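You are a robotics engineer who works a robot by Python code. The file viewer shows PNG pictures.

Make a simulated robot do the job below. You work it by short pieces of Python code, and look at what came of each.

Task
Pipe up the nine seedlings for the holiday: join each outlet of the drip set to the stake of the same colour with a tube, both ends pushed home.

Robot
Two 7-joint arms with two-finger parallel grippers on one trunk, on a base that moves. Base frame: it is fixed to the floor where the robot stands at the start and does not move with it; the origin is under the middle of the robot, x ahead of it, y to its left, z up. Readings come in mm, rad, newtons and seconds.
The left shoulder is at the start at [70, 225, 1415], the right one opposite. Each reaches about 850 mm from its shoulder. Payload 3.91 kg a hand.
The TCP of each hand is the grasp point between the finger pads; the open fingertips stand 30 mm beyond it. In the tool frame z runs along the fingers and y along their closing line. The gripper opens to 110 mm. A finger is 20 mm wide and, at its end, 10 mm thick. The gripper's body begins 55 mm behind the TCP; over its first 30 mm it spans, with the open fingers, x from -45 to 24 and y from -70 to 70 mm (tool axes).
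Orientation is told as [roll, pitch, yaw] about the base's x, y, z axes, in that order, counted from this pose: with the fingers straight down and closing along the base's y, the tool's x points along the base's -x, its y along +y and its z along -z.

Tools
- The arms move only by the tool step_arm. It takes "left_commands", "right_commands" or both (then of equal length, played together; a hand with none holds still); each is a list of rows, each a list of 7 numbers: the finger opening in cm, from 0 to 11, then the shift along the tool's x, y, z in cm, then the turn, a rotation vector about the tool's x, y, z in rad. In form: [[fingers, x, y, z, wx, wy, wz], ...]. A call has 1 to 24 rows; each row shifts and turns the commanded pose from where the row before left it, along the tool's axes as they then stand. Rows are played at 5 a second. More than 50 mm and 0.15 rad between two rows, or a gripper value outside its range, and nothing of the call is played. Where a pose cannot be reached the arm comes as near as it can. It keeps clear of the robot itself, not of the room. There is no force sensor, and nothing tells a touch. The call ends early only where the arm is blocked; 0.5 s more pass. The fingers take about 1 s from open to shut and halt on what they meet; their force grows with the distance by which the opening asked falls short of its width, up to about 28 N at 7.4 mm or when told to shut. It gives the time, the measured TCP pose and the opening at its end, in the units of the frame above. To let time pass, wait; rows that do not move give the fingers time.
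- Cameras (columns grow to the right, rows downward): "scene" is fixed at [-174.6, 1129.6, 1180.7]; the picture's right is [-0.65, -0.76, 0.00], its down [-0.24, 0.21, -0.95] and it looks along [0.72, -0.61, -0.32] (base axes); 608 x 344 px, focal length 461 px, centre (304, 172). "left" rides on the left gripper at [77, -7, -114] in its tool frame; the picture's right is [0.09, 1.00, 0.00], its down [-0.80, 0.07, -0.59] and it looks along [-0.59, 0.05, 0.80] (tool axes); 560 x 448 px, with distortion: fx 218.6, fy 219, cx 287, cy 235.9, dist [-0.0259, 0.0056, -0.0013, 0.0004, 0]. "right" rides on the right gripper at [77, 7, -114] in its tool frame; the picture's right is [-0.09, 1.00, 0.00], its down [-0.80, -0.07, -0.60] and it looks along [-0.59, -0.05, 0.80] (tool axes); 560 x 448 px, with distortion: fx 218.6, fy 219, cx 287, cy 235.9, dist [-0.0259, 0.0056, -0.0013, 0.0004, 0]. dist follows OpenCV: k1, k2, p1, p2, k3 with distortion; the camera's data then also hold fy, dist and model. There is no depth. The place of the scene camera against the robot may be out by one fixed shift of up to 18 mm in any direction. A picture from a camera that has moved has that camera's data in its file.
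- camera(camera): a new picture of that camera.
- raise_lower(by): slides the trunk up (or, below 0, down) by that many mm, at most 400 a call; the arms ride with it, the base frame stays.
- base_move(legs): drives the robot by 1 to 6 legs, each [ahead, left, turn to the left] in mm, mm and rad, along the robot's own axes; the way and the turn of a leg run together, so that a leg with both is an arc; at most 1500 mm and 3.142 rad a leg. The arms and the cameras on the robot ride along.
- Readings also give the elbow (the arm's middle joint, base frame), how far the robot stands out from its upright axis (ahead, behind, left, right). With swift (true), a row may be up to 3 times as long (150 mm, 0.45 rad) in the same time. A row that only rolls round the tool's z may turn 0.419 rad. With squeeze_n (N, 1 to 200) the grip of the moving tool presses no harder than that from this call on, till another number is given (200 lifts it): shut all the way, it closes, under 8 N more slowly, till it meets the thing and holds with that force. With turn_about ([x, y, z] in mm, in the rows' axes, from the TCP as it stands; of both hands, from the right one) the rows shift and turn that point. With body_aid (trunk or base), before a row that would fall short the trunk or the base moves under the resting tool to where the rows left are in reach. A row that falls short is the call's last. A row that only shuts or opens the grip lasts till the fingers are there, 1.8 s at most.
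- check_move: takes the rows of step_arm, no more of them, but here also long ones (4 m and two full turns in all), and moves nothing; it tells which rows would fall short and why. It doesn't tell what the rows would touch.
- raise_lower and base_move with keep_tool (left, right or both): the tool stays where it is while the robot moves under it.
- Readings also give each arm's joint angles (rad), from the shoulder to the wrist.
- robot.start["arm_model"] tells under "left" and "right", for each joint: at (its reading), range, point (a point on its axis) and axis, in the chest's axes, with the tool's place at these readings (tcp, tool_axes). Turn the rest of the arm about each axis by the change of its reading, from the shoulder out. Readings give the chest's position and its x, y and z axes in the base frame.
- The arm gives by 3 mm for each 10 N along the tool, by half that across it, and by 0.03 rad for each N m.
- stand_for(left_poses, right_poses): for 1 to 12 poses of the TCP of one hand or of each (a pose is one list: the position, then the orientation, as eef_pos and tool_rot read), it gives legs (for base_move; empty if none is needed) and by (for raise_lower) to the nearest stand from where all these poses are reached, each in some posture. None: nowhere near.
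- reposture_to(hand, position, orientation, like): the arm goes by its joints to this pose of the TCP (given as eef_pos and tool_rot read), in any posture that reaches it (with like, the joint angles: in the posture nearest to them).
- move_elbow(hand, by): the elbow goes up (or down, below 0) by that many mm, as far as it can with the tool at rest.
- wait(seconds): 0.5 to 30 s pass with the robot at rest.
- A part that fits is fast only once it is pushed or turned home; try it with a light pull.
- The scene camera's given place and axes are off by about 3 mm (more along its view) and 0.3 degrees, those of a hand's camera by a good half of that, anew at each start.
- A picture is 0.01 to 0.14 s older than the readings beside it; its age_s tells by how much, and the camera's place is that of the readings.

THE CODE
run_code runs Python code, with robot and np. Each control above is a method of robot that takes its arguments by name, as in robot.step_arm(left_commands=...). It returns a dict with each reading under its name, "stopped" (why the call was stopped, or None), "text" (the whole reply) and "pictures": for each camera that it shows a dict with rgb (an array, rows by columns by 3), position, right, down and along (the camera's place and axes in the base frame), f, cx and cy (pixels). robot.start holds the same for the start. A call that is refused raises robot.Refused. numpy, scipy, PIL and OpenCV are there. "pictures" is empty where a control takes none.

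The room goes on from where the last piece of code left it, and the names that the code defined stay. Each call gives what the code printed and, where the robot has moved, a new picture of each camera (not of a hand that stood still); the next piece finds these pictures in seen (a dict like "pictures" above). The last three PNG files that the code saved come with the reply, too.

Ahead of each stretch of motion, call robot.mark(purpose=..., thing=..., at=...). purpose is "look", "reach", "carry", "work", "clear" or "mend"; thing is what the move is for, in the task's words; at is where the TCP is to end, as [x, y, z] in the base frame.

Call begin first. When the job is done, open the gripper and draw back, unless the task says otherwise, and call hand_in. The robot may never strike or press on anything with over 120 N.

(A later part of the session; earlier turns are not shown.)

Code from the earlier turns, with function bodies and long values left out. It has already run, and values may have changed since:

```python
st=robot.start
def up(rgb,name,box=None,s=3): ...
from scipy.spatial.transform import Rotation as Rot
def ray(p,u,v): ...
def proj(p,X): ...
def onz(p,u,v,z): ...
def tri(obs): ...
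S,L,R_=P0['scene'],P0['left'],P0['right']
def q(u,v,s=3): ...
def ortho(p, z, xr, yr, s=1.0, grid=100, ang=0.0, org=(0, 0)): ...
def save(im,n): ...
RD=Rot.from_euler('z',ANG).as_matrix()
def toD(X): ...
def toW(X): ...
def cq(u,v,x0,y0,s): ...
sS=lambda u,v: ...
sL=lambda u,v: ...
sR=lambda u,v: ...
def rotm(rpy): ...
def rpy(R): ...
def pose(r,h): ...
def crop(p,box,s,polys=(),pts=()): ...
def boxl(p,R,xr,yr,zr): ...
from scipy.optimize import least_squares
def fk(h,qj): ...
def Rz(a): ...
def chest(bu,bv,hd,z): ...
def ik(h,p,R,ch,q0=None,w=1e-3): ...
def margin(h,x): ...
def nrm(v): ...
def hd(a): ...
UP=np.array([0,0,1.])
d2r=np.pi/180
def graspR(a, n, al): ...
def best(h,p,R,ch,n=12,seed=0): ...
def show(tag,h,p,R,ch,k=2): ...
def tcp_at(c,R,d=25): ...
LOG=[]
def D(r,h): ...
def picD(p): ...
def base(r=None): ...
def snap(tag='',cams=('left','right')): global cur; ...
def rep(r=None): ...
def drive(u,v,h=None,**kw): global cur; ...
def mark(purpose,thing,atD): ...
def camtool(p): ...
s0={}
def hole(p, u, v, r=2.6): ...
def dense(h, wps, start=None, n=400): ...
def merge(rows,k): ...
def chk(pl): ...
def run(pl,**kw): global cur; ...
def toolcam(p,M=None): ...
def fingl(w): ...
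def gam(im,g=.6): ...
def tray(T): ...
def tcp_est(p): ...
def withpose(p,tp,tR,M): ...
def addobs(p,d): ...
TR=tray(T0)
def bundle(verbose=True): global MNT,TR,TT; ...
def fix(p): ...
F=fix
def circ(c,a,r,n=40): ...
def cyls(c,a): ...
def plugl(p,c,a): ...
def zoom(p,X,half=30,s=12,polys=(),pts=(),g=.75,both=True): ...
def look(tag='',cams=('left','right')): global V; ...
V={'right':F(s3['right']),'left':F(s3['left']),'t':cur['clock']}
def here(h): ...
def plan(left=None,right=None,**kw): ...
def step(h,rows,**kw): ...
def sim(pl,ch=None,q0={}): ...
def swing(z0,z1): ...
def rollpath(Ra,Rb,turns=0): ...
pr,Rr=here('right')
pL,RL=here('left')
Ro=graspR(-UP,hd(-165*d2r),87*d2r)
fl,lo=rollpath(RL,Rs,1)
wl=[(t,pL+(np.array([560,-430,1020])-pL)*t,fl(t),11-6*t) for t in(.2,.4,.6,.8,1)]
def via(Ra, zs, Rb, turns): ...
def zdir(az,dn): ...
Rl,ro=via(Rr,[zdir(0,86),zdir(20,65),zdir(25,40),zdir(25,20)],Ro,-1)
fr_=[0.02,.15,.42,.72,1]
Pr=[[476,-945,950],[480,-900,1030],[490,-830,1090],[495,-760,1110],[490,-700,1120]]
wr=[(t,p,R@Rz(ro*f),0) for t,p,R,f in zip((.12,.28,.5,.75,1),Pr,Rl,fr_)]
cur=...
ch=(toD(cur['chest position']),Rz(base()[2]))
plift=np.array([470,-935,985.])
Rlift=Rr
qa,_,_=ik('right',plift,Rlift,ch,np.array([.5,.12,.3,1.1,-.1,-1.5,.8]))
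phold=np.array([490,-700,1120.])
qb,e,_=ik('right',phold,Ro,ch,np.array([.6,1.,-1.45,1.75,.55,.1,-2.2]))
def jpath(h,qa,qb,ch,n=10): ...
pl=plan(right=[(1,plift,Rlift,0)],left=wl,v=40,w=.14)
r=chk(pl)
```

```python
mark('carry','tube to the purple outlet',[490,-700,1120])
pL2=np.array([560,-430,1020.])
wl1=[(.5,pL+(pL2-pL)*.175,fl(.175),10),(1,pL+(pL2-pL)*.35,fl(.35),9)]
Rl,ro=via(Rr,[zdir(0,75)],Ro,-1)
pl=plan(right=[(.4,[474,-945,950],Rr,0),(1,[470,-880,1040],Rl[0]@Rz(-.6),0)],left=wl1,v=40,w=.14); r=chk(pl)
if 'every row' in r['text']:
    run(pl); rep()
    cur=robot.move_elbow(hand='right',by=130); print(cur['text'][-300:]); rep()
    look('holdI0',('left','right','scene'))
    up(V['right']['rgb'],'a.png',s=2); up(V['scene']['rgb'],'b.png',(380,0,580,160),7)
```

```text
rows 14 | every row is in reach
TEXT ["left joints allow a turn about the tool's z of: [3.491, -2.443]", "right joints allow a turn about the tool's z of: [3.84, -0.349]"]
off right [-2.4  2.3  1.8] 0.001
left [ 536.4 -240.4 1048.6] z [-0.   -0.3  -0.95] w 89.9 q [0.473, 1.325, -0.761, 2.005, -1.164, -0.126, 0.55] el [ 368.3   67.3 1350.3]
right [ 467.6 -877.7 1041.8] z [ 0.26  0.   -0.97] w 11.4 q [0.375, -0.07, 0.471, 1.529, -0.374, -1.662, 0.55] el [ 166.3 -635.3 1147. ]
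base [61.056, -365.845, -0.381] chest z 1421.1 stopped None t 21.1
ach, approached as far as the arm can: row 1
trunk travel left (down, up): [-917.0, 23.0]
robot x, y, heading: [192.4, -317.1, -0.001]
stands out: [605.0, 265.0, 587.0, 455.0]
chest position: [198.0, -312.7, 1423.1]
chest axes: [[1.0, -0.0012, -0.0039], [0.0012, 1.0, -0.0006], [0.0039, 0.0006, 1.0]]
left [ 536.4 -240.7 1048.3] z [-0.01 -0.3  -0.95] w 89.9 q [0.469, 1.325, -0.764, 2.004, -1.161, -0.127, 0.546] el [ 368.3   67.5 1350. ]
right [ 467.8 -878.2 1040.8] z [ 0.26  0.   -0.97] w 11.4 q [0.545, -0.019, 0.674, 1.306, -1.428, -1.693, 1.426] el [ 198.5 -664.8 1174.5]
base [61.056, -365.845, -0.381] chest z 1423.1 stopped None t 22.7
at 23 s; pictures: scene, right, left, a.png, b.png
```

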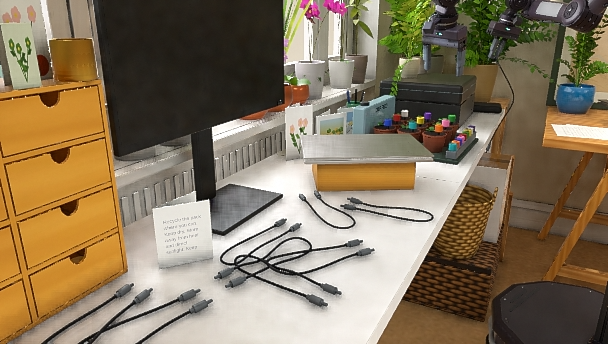

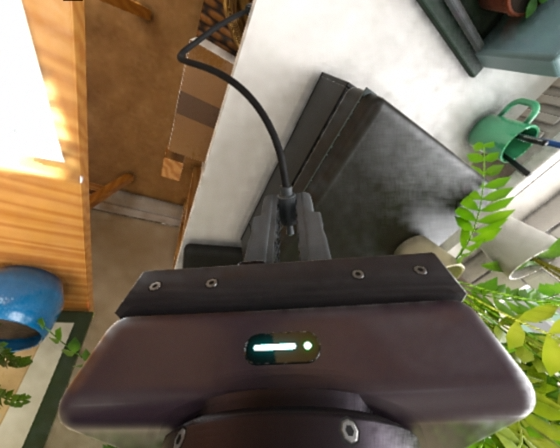

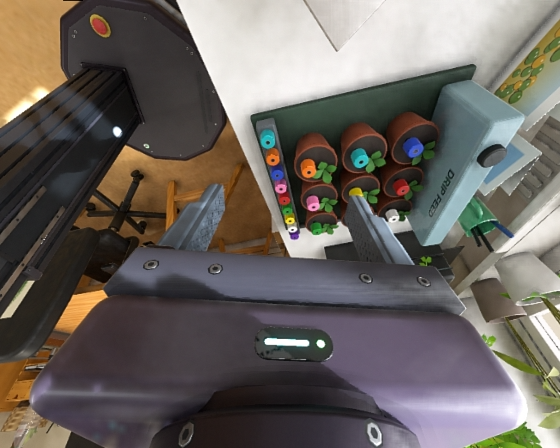

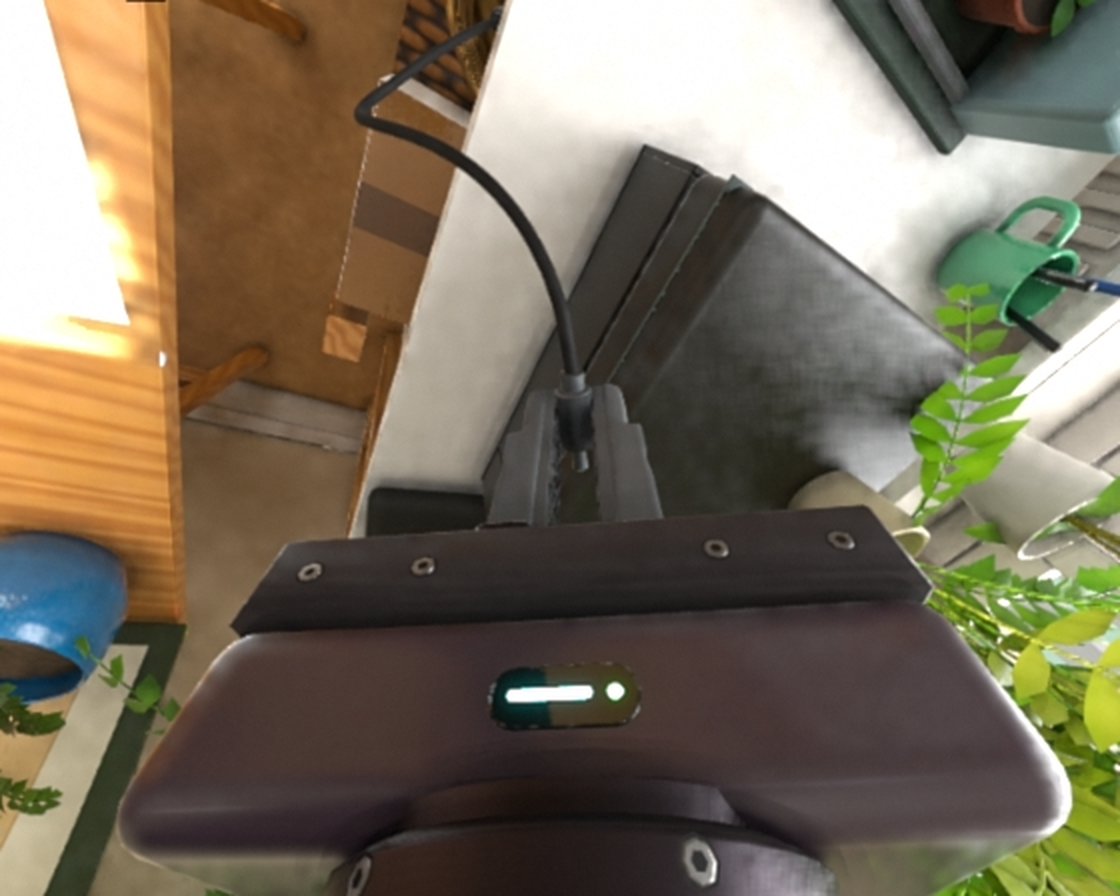

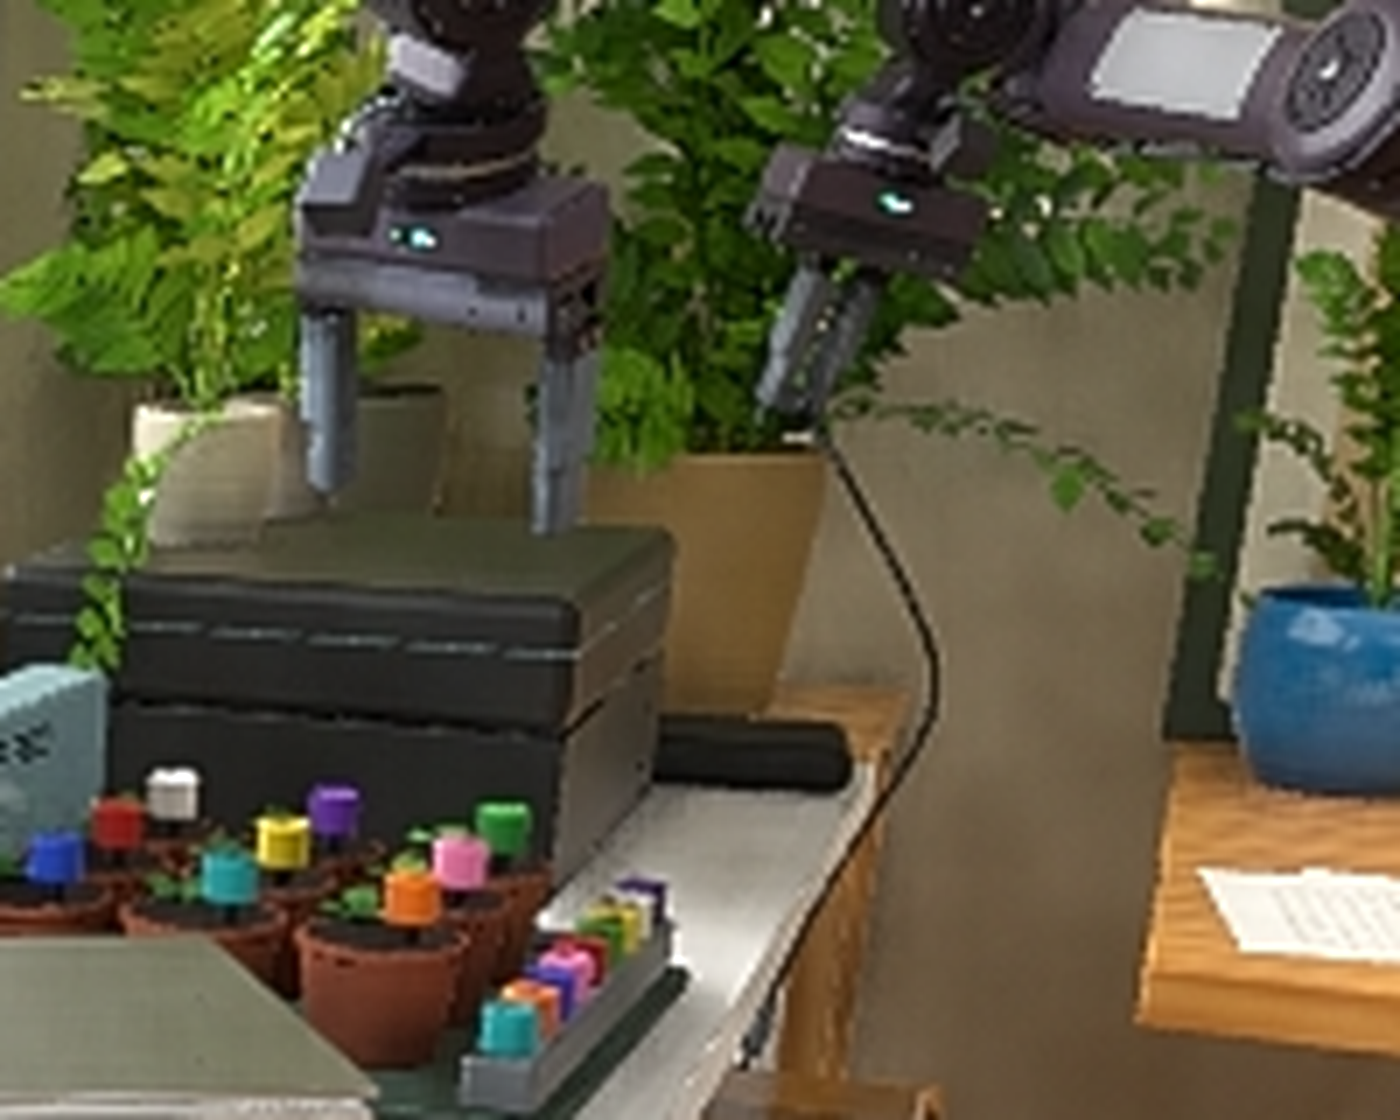

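```python
p=V['left']; print('chair foot',onz(p,125,213,60))
up(p['rgb'],'a.png',(0,100,280,448),4)
ch=(toD(cur['chest position']),Rz(base()[2])); qa=np.array(cur['right_joint angles'])
phold=np.array([480,-700,1200.])
qb,e,_=ik('right',phold,Ro,ch,np.array([.6,1.,-1.45,1.75,.55,.1,-2.2])); print(np.round(qb,2).tolist(),e)
jpath('right',qa,qb,ch)
Sfix=picD(S); Sfix['position']=Sfix['position']+[0,0,-11]
print(tri([(V['right'],*q(498,14,2)),({**Sfix},*cq(757,1035,380,0,7))]))
```

```text
chair foot [-716.1 -967.4   60. ]
[0.67, 1.29, -1.38, 2.1, 0.48, -0.03, -2.1] 6.272917620323632e-07
0.0 [ 465.  -879.2 1045.2] z [ 0.27 -0.   -0.96] tail [-0.51  0.85 -0.14] el [ 199. -669. 1175.]
0.1 [ 502.1 -914.7 1109.3] z [ 0.39 -0.15 -0.91] tail [-0.69  0.61 -0.39] el [ 189. -703. 1181.]
0.2 [ 539.1 -929.5 1171. ] z [ 0.51 -0.28 -0.81] tail [-0.78  0.25 -0.58] el [ 176. -736. 1190.]
0.3 [ 573.2 -923.6 1223.9] z [ 0.64 -0.36 -0.68] tail [-0.76 -0.19 -0.62] el [ 161. -766. 1201.]
0.4 [ 601.  -899.4 1262. ] z [ 0.76 -0.38 -0.53] tail [-0.64 -0.61 -0.48] el [ 144. -793. 1215.]
0.5 [ 618.6 -862.  1281.4] z [ 0.86 -0.33 -0.39] tail [-0.42 -0.89 -0.18] el [ 125. -818. 1232.]
0.6 [ 622.2 -818.4 1281.6] z [ 0.93 -0.23 -0.28] tail [-0.18 -0.97  0.18] el [ 103. -839. 1251.]
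0.7 [ 609.4 -775.8 1266.2] z [ 0.98 -0.1  -0.2 ] tail [ 0.03 -0.85  0.53] el [  79. -857. 1272.]
0.8 [ 579.7 -740.  1242.1] z [ 0.99  0.04 -0.14] tail [ 0.14 -0.59  0.79] el [  54. -872. 1294.]
0.9 [ 535.2 -714.4 1217.5] z [ 0.98  0.17 -0.1 ] tail [ 0.14 -0.29  0.95] el [  28. -882. 1319.]
1.0 [ 480. -700. 1200.] z [ 0.96  0.26 -0.05] tail [0.05 0.01 1.  ] el [   0. -887. 1345.]
(array([ 435.9, -760.5,  686.6]), [1.4, 1.4])
at 23 s; pictures: a.png
```

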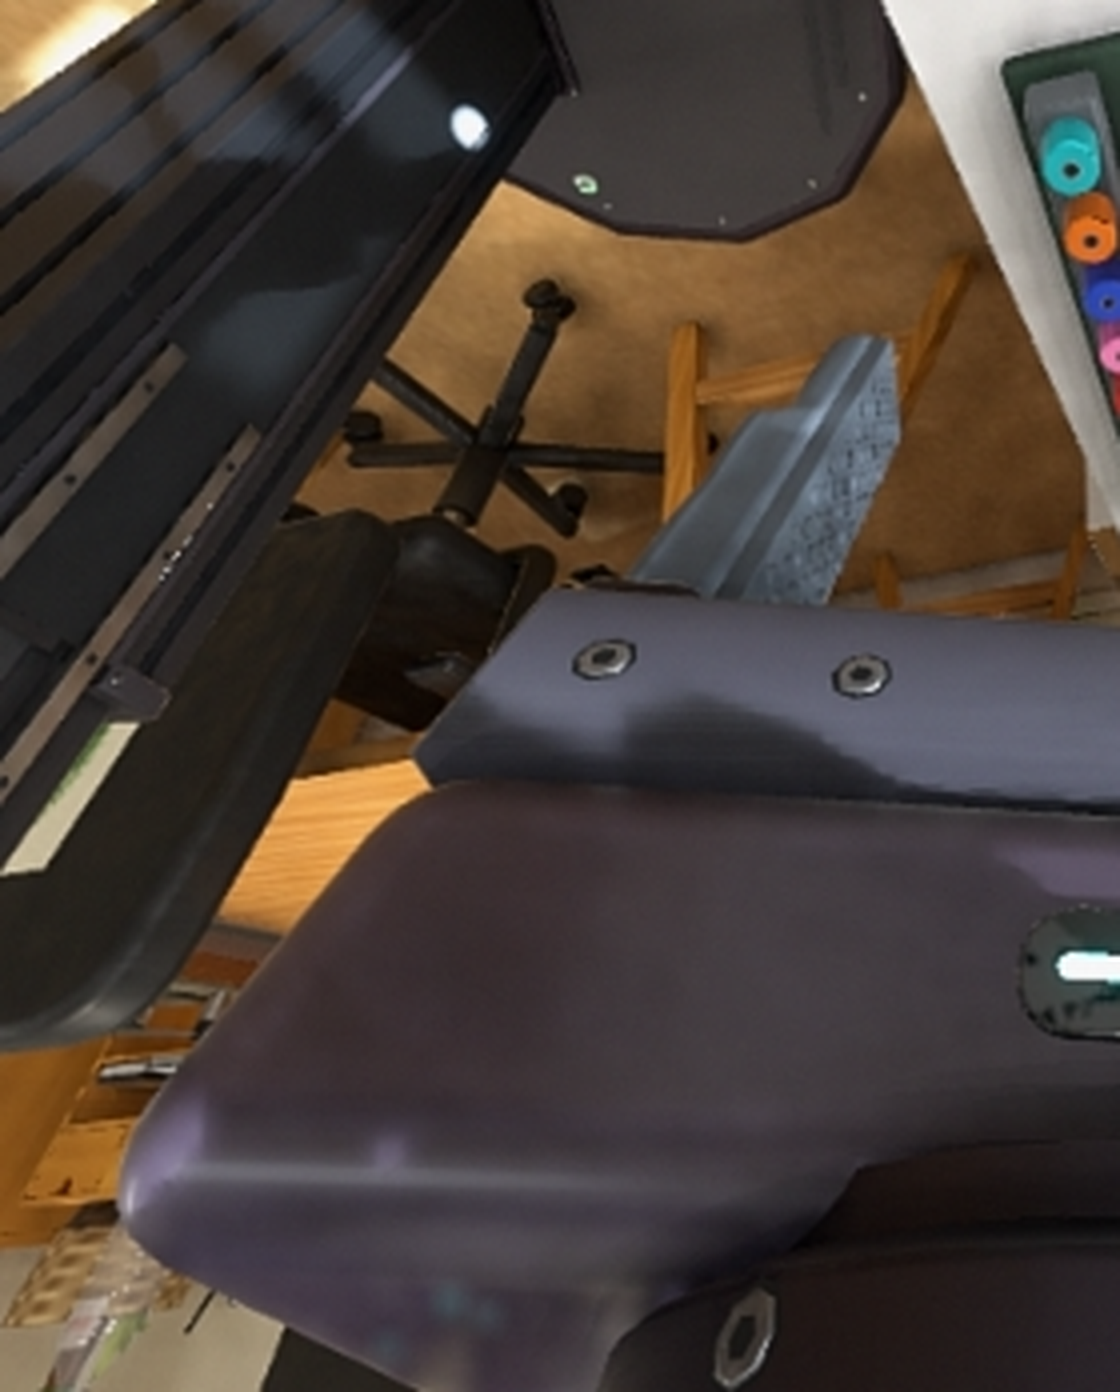

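```python
def repost(h,p,R,like):
    global cur
    cur=robot.reposture_to(hand=h,position=[float(x) for x in toW(p)],orientation=[float(x) for x in rpy(RD@R)],like=[float(x) for x in like]); return cur
phold=np.array([470,-690,1180.])
qb,e,_=ik('right',phold,Ro,ch,np.array([.6,1.1,-1.4,2,.5,0,-2.15])); print(qb,e)
repost('right',phold,Ro,qb); rep()
wl2=[(t,None if 0 else pL+(pL2-pL)*(.35+.65*t),fl(.35+.65*t),9-4*t) for t in(.25,.5,.75,1)]
pl=plan(left=wl2,v=40,w=.14); r=chk(pl)
look('holdI1',('left','right','scene'))
up(V['right']['rgb'],'a.png',s=2); up(V['scene']['rgb'],'b.png',(380,0,580,160),7)
```

```text
[ 0.6  1.3 -1.4  2.1  0.5 -0.  -2.2] 1.363781476024468e-07
Traceback (most recent call last):
  File "code30", line 7, in <module>
    repost('right',phold,Ro,qb); rep()
    ~~~~~~^^^^^^^^^^^^^^^^^^^^^
  File "code30", line 4, in repost
    cur=robot.reposture_to(hand=h,position=[float(x) for x in toW(p)],orientation=[float(x) for x in rpy(RD@R)],like=[float(x) for x in like]); return cur
Refused: it found no way there; nothing moved
at 23 s; pictures: scene
```

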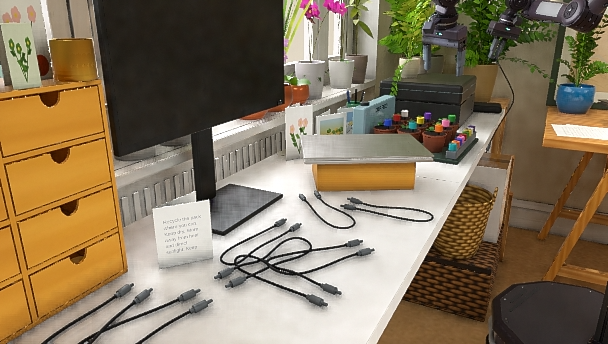

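```python
def jwps(h,qa,qb,ch,pend,Rend,keep=1.,n=8):
    p0,R0_=here(h); o=[]
    Pm=[ch[1]@fk(h,qa+(qb-qa)*t)[0]+ch[0] for t in np.linspace(0,1,n+1)]
    for i in range(1,n+1):
        t=i/n; R=ch[1]@fk(h,qa+(qb-qa)*t)[1]; lin=Pm[0]+(Pm[-1]-Pm[0])*t
        o.append((t,p0+(pend-p0)*t+keep*(Pm[i]-lin),R if i<n else Rend,None))
    return o
wl2=[(t,pL+(pL2-pL)*(.35+.65*t),fl(.35+.65*t),9-4*t) for t in(.25,.5,.75,1)]
for keep in(0.3,.6,1):
    pl=plan(right=jwps('right',qa,qb,ch,phold,Ro,keep),left=wl2,v=40,w=.14); r=chk(pl)
```

```text
rows 33 | every row is in reach
rows 33 | every row is in reach
rows 33 | every row is in reach
at 23 s; pictures: scene
```

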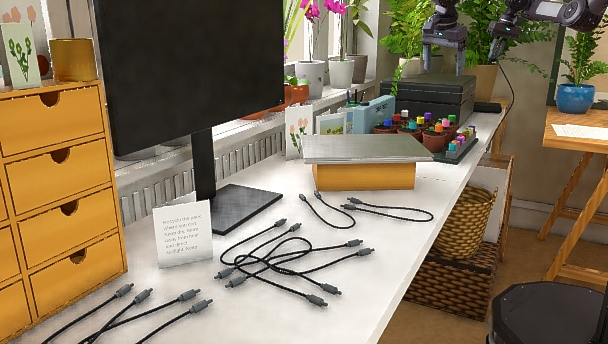

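```python
pl=plan(right=jwps('right',qa,qb,ch,phold,Ro,.45),left=wl2,v=40,w=.14); r=chk(pl)
if 'every row' in r['text']:
    run(pl); rep()
    cur=robot.wait(seconds=1.5)
    look('holdI1',('left','right','scene'))
    up(V['left']['rgb'],'a.png',s=2); up(V['scene']['rgb'],'b.png',(380,0,580,160),7)
```

```text
rows 33 | every row is in reach
TEXT ["left joints allow a turn about the tool's z of: [2.094, -4.014]", "right joints allow a turn about the tool's z of: [3.316, -3.142]"]
TEXT ["left joints allow a turn about the tool's z of: [0.698, -5.934]", "right joints allow a turn about the tool's z of: [5.934, -0.873]"]
left [ 561.4 -430.2 1020.2] z [ 0.01 -0.77 -0.64] w 49.9 q [0.616, 0.984, -1.091, 1.723, -0.6, 0.086, -2.388] el [ 404.4    1.6 1280.9]
right [ 468.9 -691.1 1178.9] z [ 0.96  0.26 -0.05] w 11.5 q [0.375, 1.262, -1.141, 2.107, 0.468, 0.017, -2.194] el [ -14.5 -872.4 1322. ]
base [61.056, -365.845, -0.381] chest z 1422.5 stopped None t 31.5
at 34 s; pictures: scene, right, left, a.png, b.png
```

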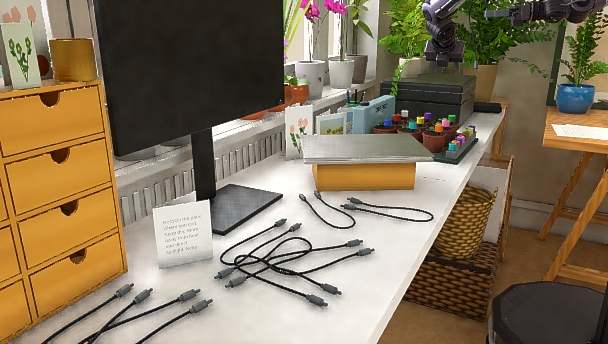

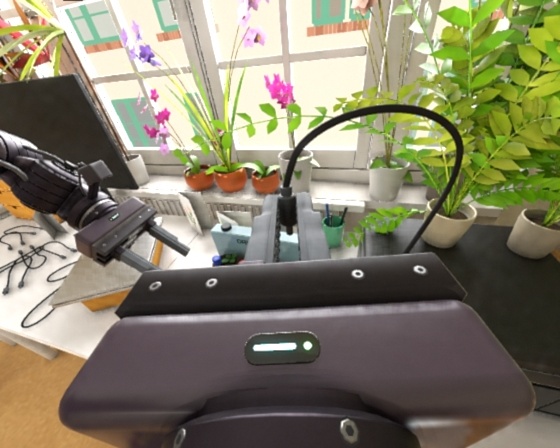

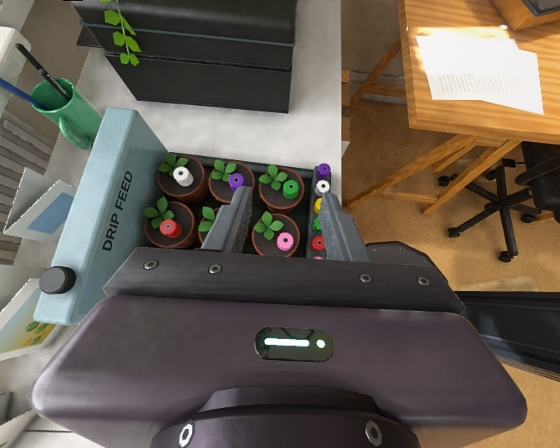

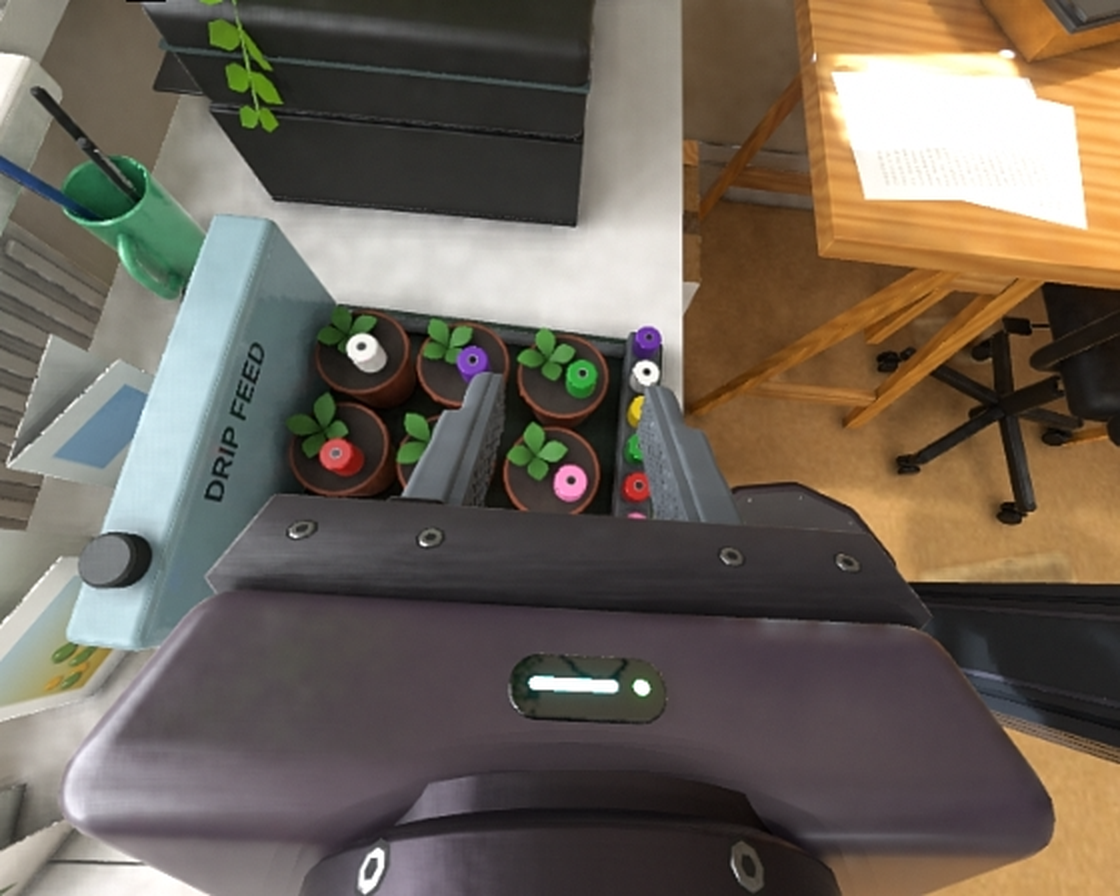

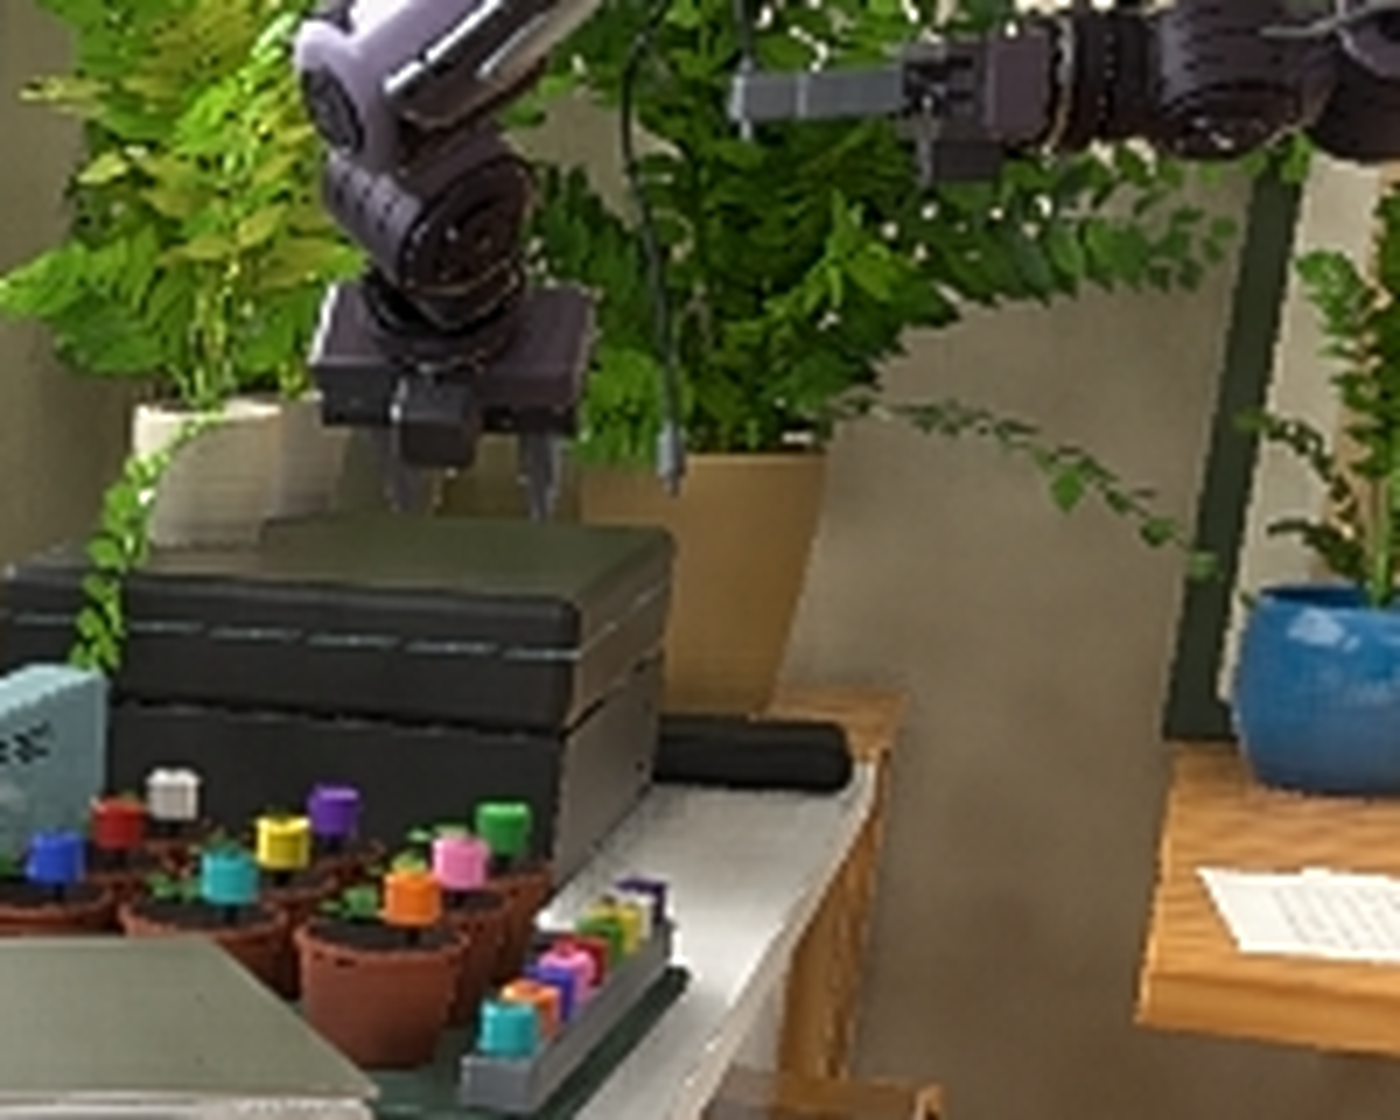

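```python
def near(tag,h,c,R,ch,q0=None,d=25):
    x,e,pts=ik(h,tcp_at(c,R,d),R,ch,np.array(cur[h+'_joint angles']) if q0 is None else q0)
    print('%-14s e%.3f m%.2f'%(tag,e,margin(h,x).min()),np.array2string(x,precision=2),np.round(pts[3])); return x
for z in(1420,1330,1270):
    ch=chest(61,-366,-.381,z); print(z)
    for nd in(-120,-135):
        R=graspR(-UP,hd(nd*d2r),87*d2r)
        near('hold %d'%nd,'right',[545,-570,1105],R,ch); near('ins','right',[487,-610,805],R,ch)
    R=graspR(-UP,hd(70*d2r),50*d2r); near('Lgrasp','left',[640,-610,930],R,ch)
    R=graspR(-UP,hd(90*d2r),50*d2r); near('Lins','left',[635,-551,850],R,ch)
```

```text
1420
hold -120      e0.000 m0.77 [ 0.88  0.78 -1.45  1.43 -0.07  0.77 -2.23] [ 129. -850. 1276.]
ins            e0.280 m0.09 [ 0.57  0.13 -1.48  0.12  0.    1.21 -2.56] [ 182. -680. 1168.]
hold -135      e0.000 m0.75 [ 0.68  0.85 -1.32  1.63  0.06  0.46 -2.25] [  87. -850. 1257.]
ins            e0.146 m0.09 [ 0.49  0.11 -1.24  0.12  0.    1.19 -2.64] [ 169. -669. 1158.]
Lgrasp         e0.008 m0.09 [ 1.04 -0.05 -2.2   0.12 -0.    1.05 -1.94] [ 427. -307. 1261.]
Lins           e0.000 m0.48 [ 0.86  0.24 -1.5   0.52 -0.43  0.51 -2.51] [ 433. -220. 1229.]
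1330
hold -120      e0.000 m0.86 [ 0.93  0.89 -1.32  1.65 -0.19  0.67 -2.14] [ 110. -869. 1213.]
ins            e0.000 m0.49 [ 0.62  0.37 -1.53  0.53  0.16  1.28 -2.35] [ 159. -748. 1097.]
hold -135      e0.000 m0.66 [ 0.75  0.96 -1.21  1.85 -0.04  0.33 -2.14] [  74. -869. 1197.]
ins            e0.000 m0.64 [ 0.46  0.52 -1.38  0.86  0.26  0.96 -2.36] [ 103. -770. 1089.]
Lgrasp         e0.000 m0.29 [ 1.2   0.18 -1.48  0.55 -0.94  0.62 -2.72] [ 477. -256. 1225.]
Lins           e0.000 m0.48 [ 0.85  0.49 -1.25  1.01 -0.63  0.23 -2.52] [ 446. -146. 1156.]
1270
hold -120      e0.000 m0.77 [ 0.93  0.92 -1.15  1.74 -0.31  0.61 -2.09] [ 103. -874. 1160.]
ins            e0.000 m0.71 [ 0.69  0.63 -1.58  0.98  0.17  1.08 -2.29] [ 129. -811. 1074.]
hold -135      e0.000 m0.56 [ 0.81  1.   -1.12  1.95 -0.13  0.27 -2.04] [  71. -878. 1154.]
ins            e0.000 m0.66 [ 0.5   0.72 -1.4   1.21  0.24  0.8  -2.34] [  79. -815. 1061.]
Lgrasp         e0.000 m0.37 [ 1.25  0.3  -1.38  0.78 -1.02  0.51 -2.63] [ 490. -223. 1183.]
Lins           e0.000 m0.57 [ 0.88  0.59 -1.18  1.21 -0.72  0.15 -2.43] [ 452. -121. 1113.]
at 34 s; pictures: none, as the robot has not moved
```

```python
Ro=graspR(-UP,hd(-122*d2r),87*d2r); Rg=graspR(-UP,hd(70*d2r),50*d2r)
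mark('reach','free plug of the tube',[646,-590,946])
pl=plan(right=[(1,tcp_at([545,-580,1230],Ro),Ro,0)],left=[(1,[660,-440,1020],Rg,4.5)],v=30,w=.11); r=chk(pl)
if 'every row' in r['text']:
    run(pl); cur=robot.raise_lower(by=-125,keep_tool='left'); rep()
    cur=robot.wait(seconds=1.5)
    look('holdI2',('left','right','scene'))
    up(V['left']['rgb'],'a.png',s=2); up(V['scene']['rgb'],'b.png',(380,0,580,160),7)
```

```text
rows 9 | every row is in reach
TEXT ["left joints allow a turn about the tool's z of: [1.222, -6.283]", "right joints allow a turn about the tool's z of: [5.585, -1.047]"]
left [ 661.1 -441.5 1019. ] z [-0.26 -0.72 -0.64] w 46.0 q [1.244, 0.78, -1.306, 1.236, -1.115, 0.553, -2.615] el [ 484.9  -75.8 1228.1]
right [ 532.7 -599.4 1105.8] z [ 0.53  0.85 -0.06] w 11.4 q [0.876, 0.965, -1.168, 1.758, -0.257, 0.611, -2.119] el [  95.3 -868.5 1186.4]
base [61.056, -365.845, -0.381] chest z 1296.3 stopped None t 40.2
at 42 s; pictures: scene, right, left, a.png, b.png
```

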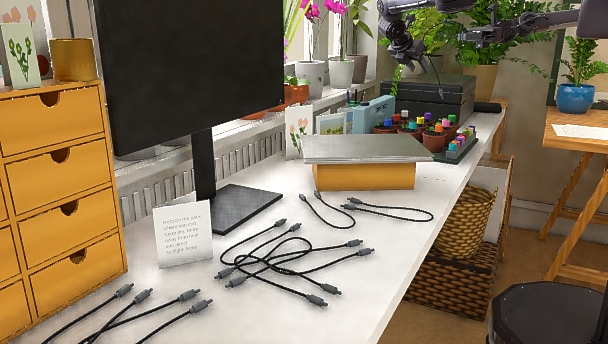

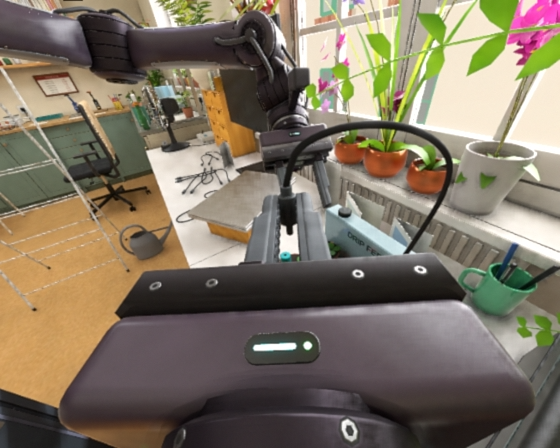

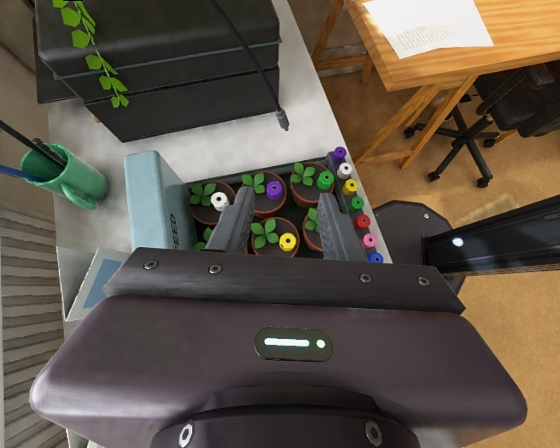

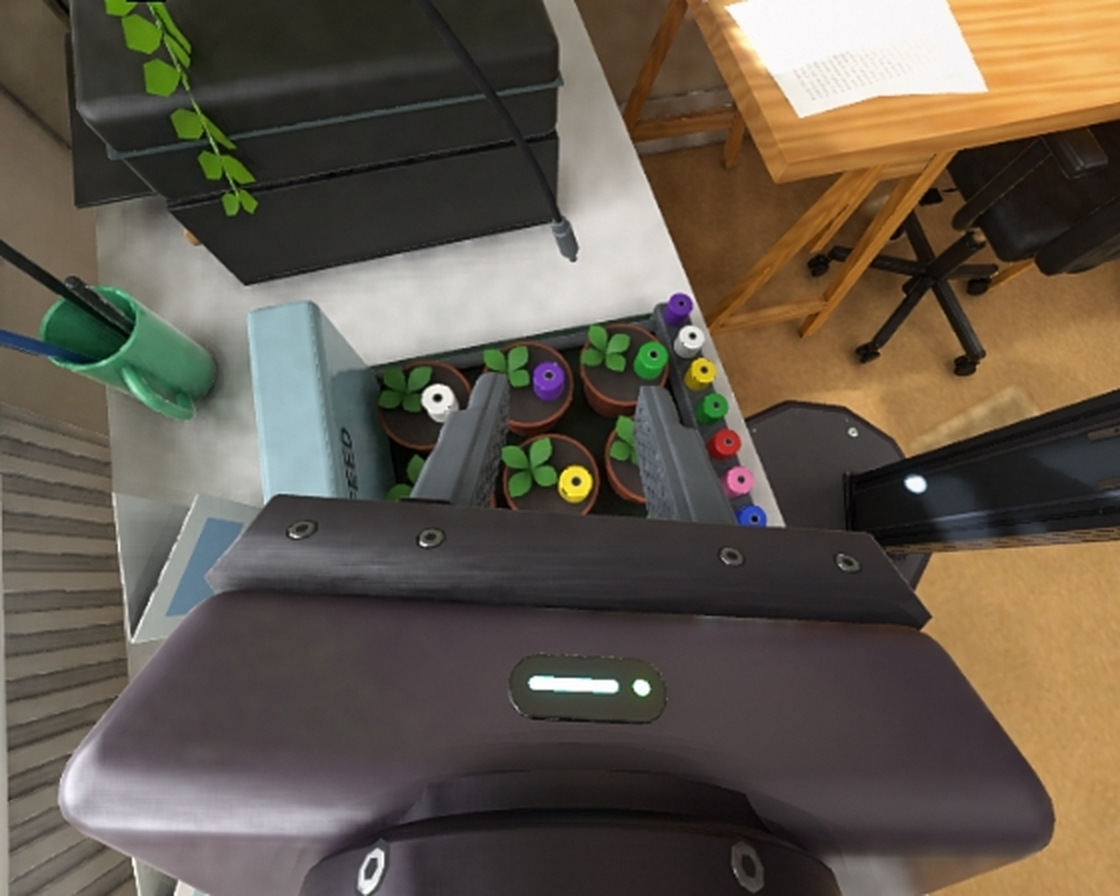

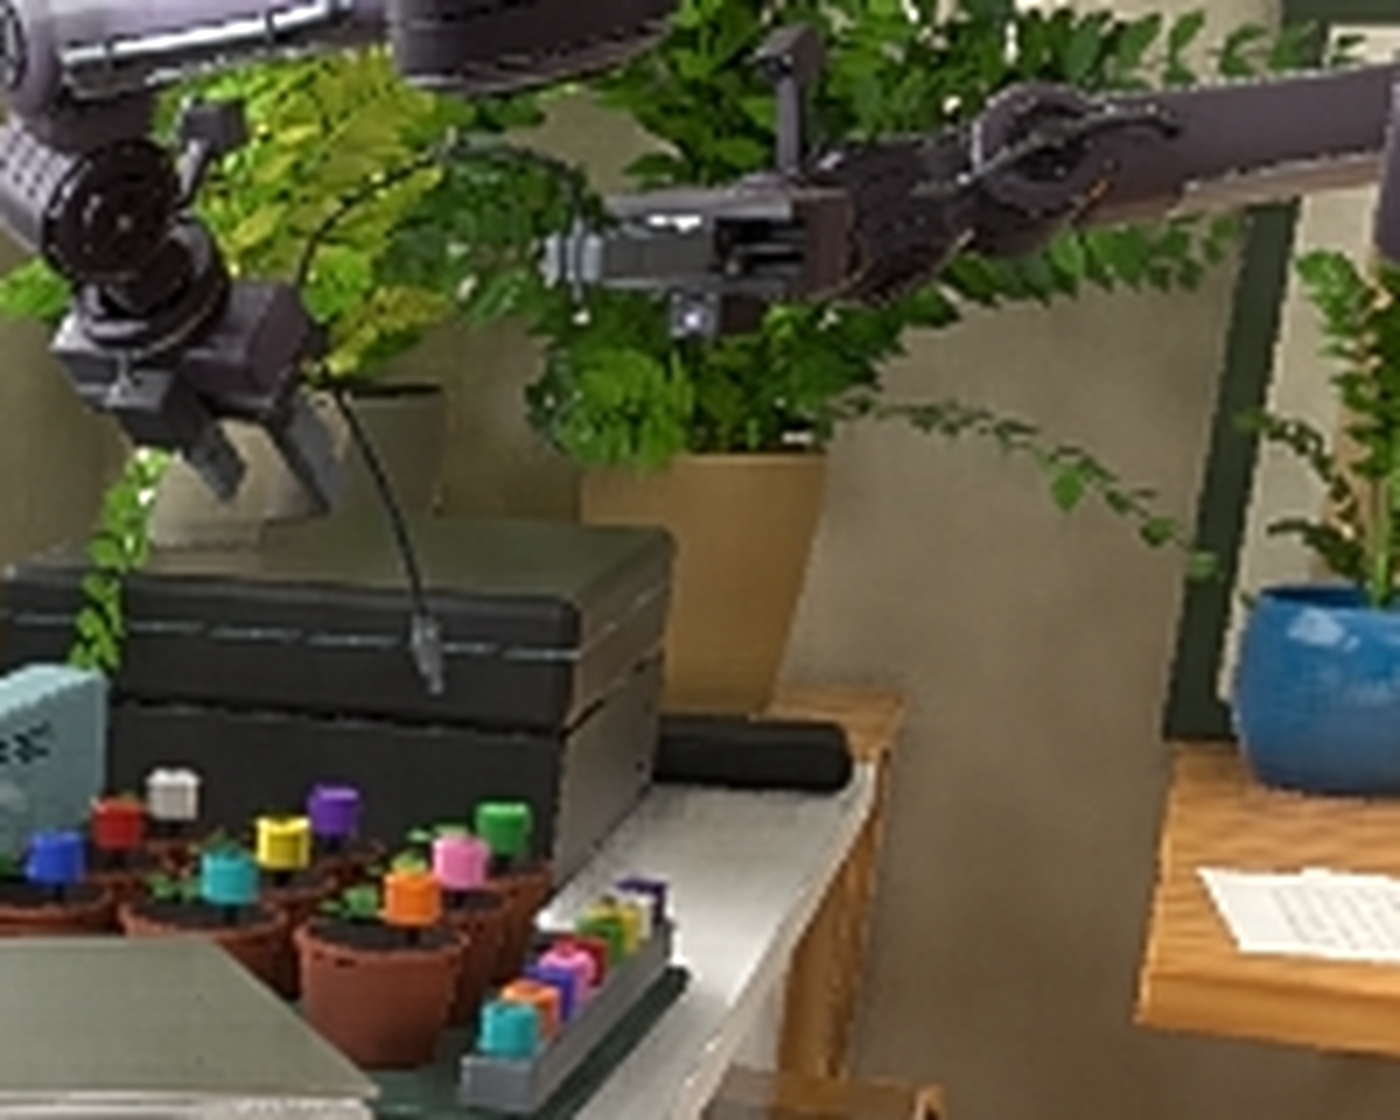

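```python
def raw(tag,c): return [l for l in LOG if l[0]==tag][-1][2][c]
def autoobs(p,keys,r=2.6):
    f=F(p); return {k:hole(p,*proj(f,TR[k]),r) for k in keys}
p=raw('holdI1','left'); addobs(p,autoobs(p,['o_purple','o_white','o_red','s_white','s_purple','s_green','s_red','s_pink']))
p=raw('holdI2','left'); addobs(p,autoobs(p,['o_purple','o_white','o_yellow','o_green','o_red','o_pink','o_blue','s_white','s_purple','s_green','s_yellow']))
bundle()
S0=picD(S)
sp=[(TR['s_'+n],cq(*a,345,85,10)) for n,a in dict(orange=(940,398),pink=(1008,350),green=(1070,303),teal=(678,372),yellow=(757,320),purple=(828,278),blue=(433,344),red=(520,294),white=(600,254)).items()]
sp+=[(TR['o_teal'],cq(1079,590,345,85,10)),(TR['o_purple'],cq(1265,410,345,85,10))]
L0=F(s0['left'])
sp+=[(onz(L0,*q(*a),740.5),q(*b)) for a,b in[((807,668),(1068,604)),((857,655),(1050,622)),((1102,434),(1097,757)),((1427,360),(950,900)),((1353,370),(990,866)),((1065,494),(1062,730)),((1540,551),(603,918)),((1500,604),(566,886)),((1528,662),(430,888)),((1515,702),(373,872))]]
fl_=D(st,'left'); sp+=[(fl_[0]+fl_[1]@np.array([0,60,30.]),cq(181,948,390,0,9)),(fl_[0]+fl_[1]@np.array([0,-60,30.]),cq(523,884,390,0,9))]
def scam(x):
    o=dict(S0); o['position']=S0['position']+x[:3]; Rr_=Rot.from_rotvec(x[3:]/1000).as_matrix()
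    for k in('right','down','along'): o[k]=Rr_@S0[k]
    return o
s=least_squares(lambda x:np.r_[(proj(scam(x),np.array([a for a,b in sp]))-np.array([b for a,b in sp])).ravel()/.5,x[:3]/15,x[3:]/5],np.zeros(6),loss='soft_l1')
SX=s.x; SC=scam(SX); print(SX,np.round(s.fun[:-6]*.5,1))
def fixs(p): o=dict(SC); o['rgb']=p['rgb']; return o
look('holdI3',('left','right','scene')); V['scene']=fixs(V['scene'])
c2,e=tri([(V['left'],*q(566,240,2)),(V['scene'],*cq(428,652,380,0,7))]); print(c2,e)
save(np.hstack([zoom(V['left'],c2,30,10),zoom(V['scene'],c2,20,15)]),'a.png')
pr_=V['right']; print('can',onz(pr_,143,255,0),onz(pr_,165,240,100),'rack',onz(pr_,34,309,0),onz(pr_,128,271,0),onz(pr_,50,268,0),'chair',onz(pr_,133,208,0),onz(pr_,94,217,0))
```

```text
mount [-1.67, 1.05, 1.2, -0.76, -4.25, 0.52, 1.01, -0.29, 1.09, -0.51, -1.38, -0.13] hw -0.03
tray [493.55, -470.254, -0.044, 792.524, 35.011, 58.975, 12.005, 836.434, 86.06]
right 16 rms 0.07 vs cam [ 1.9 -0.  -0.5  0.5 -0.   0.4] vs read [-0.4  0.1  0.8]
left 12 rms 0.05 vs cam [ 0.4 -0.4 -1.4  0.6 -0.  -1.3] vs read [-0.9  1.2  0.3]
left 11 rms 0.14 vs cam [-0.1  0.5 -0.2 -0.8 -0.2 -0. ] vs read [ 0.1 -0.1  1.1]
right 5 rms 0.10 vs cam [ 0.4 -0.8  0.1  0.1  1.2  0.1] vs read [-0.8  0.  -0. ]
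left 9 rms 0.07 vs cam [-0.1 -0.9  0.1 -0.4  0.3  1.1] vs read [0.1 0.2 0.2]
left 8 rms 0.06 vs cam [ 0.4  0.2 -0.4  1.2 -0.3 -0.3] vs read [-1.  -0.1  0.1]
left 11 rms 0.07 vs cam [ 0.6 -0.7 -1.7  0.1 -0.2 -0.5] vs read [-0.2  1.   1. ]
fingers [[-0.2, 0.2], [0.3, -0.2], [0.3, -0.2], [-0.3, -0.1], [0.0, 0.0], [0.2, 0.0], [-0.1, -0.1], [-0.1, -0.1]]
[ 7.5 -2.5 -5.6  6.3  4.9 -3.2] [ 0.1  0.3  0.   0.1  0.   0.2  0.1 -0.1 -0.   0.3 -0.   0.2 -0.1 -0.2 -0.2  0.3 -0.3  0.1  0.2 -0.2  0.3 -0.1 -0.1 -0.1 -0.3 -0.4 -1.4 -0.3 -0.7  0.5  0.4
  0.1  0.4 -0.4 -0.7  1.2 -0.2  0.1  0.7  0.1  1.3 -0.7  0.4 -0.2 -0.2 -0.4]
[ 606.6 -612.3  901.4] [0.6, 0.6]
can [  55.5 1122.     0. ] [ 270.4 1054.7  100. ] rack [-675.4 1002.9    0. ] [-66.5 990.6   0. ] [-663.2 1468.5    0. ] chair [  21.3 2106.6    0. ] [-381.5 2206.6    0. ]
at 42 s; pictures: a.png
```

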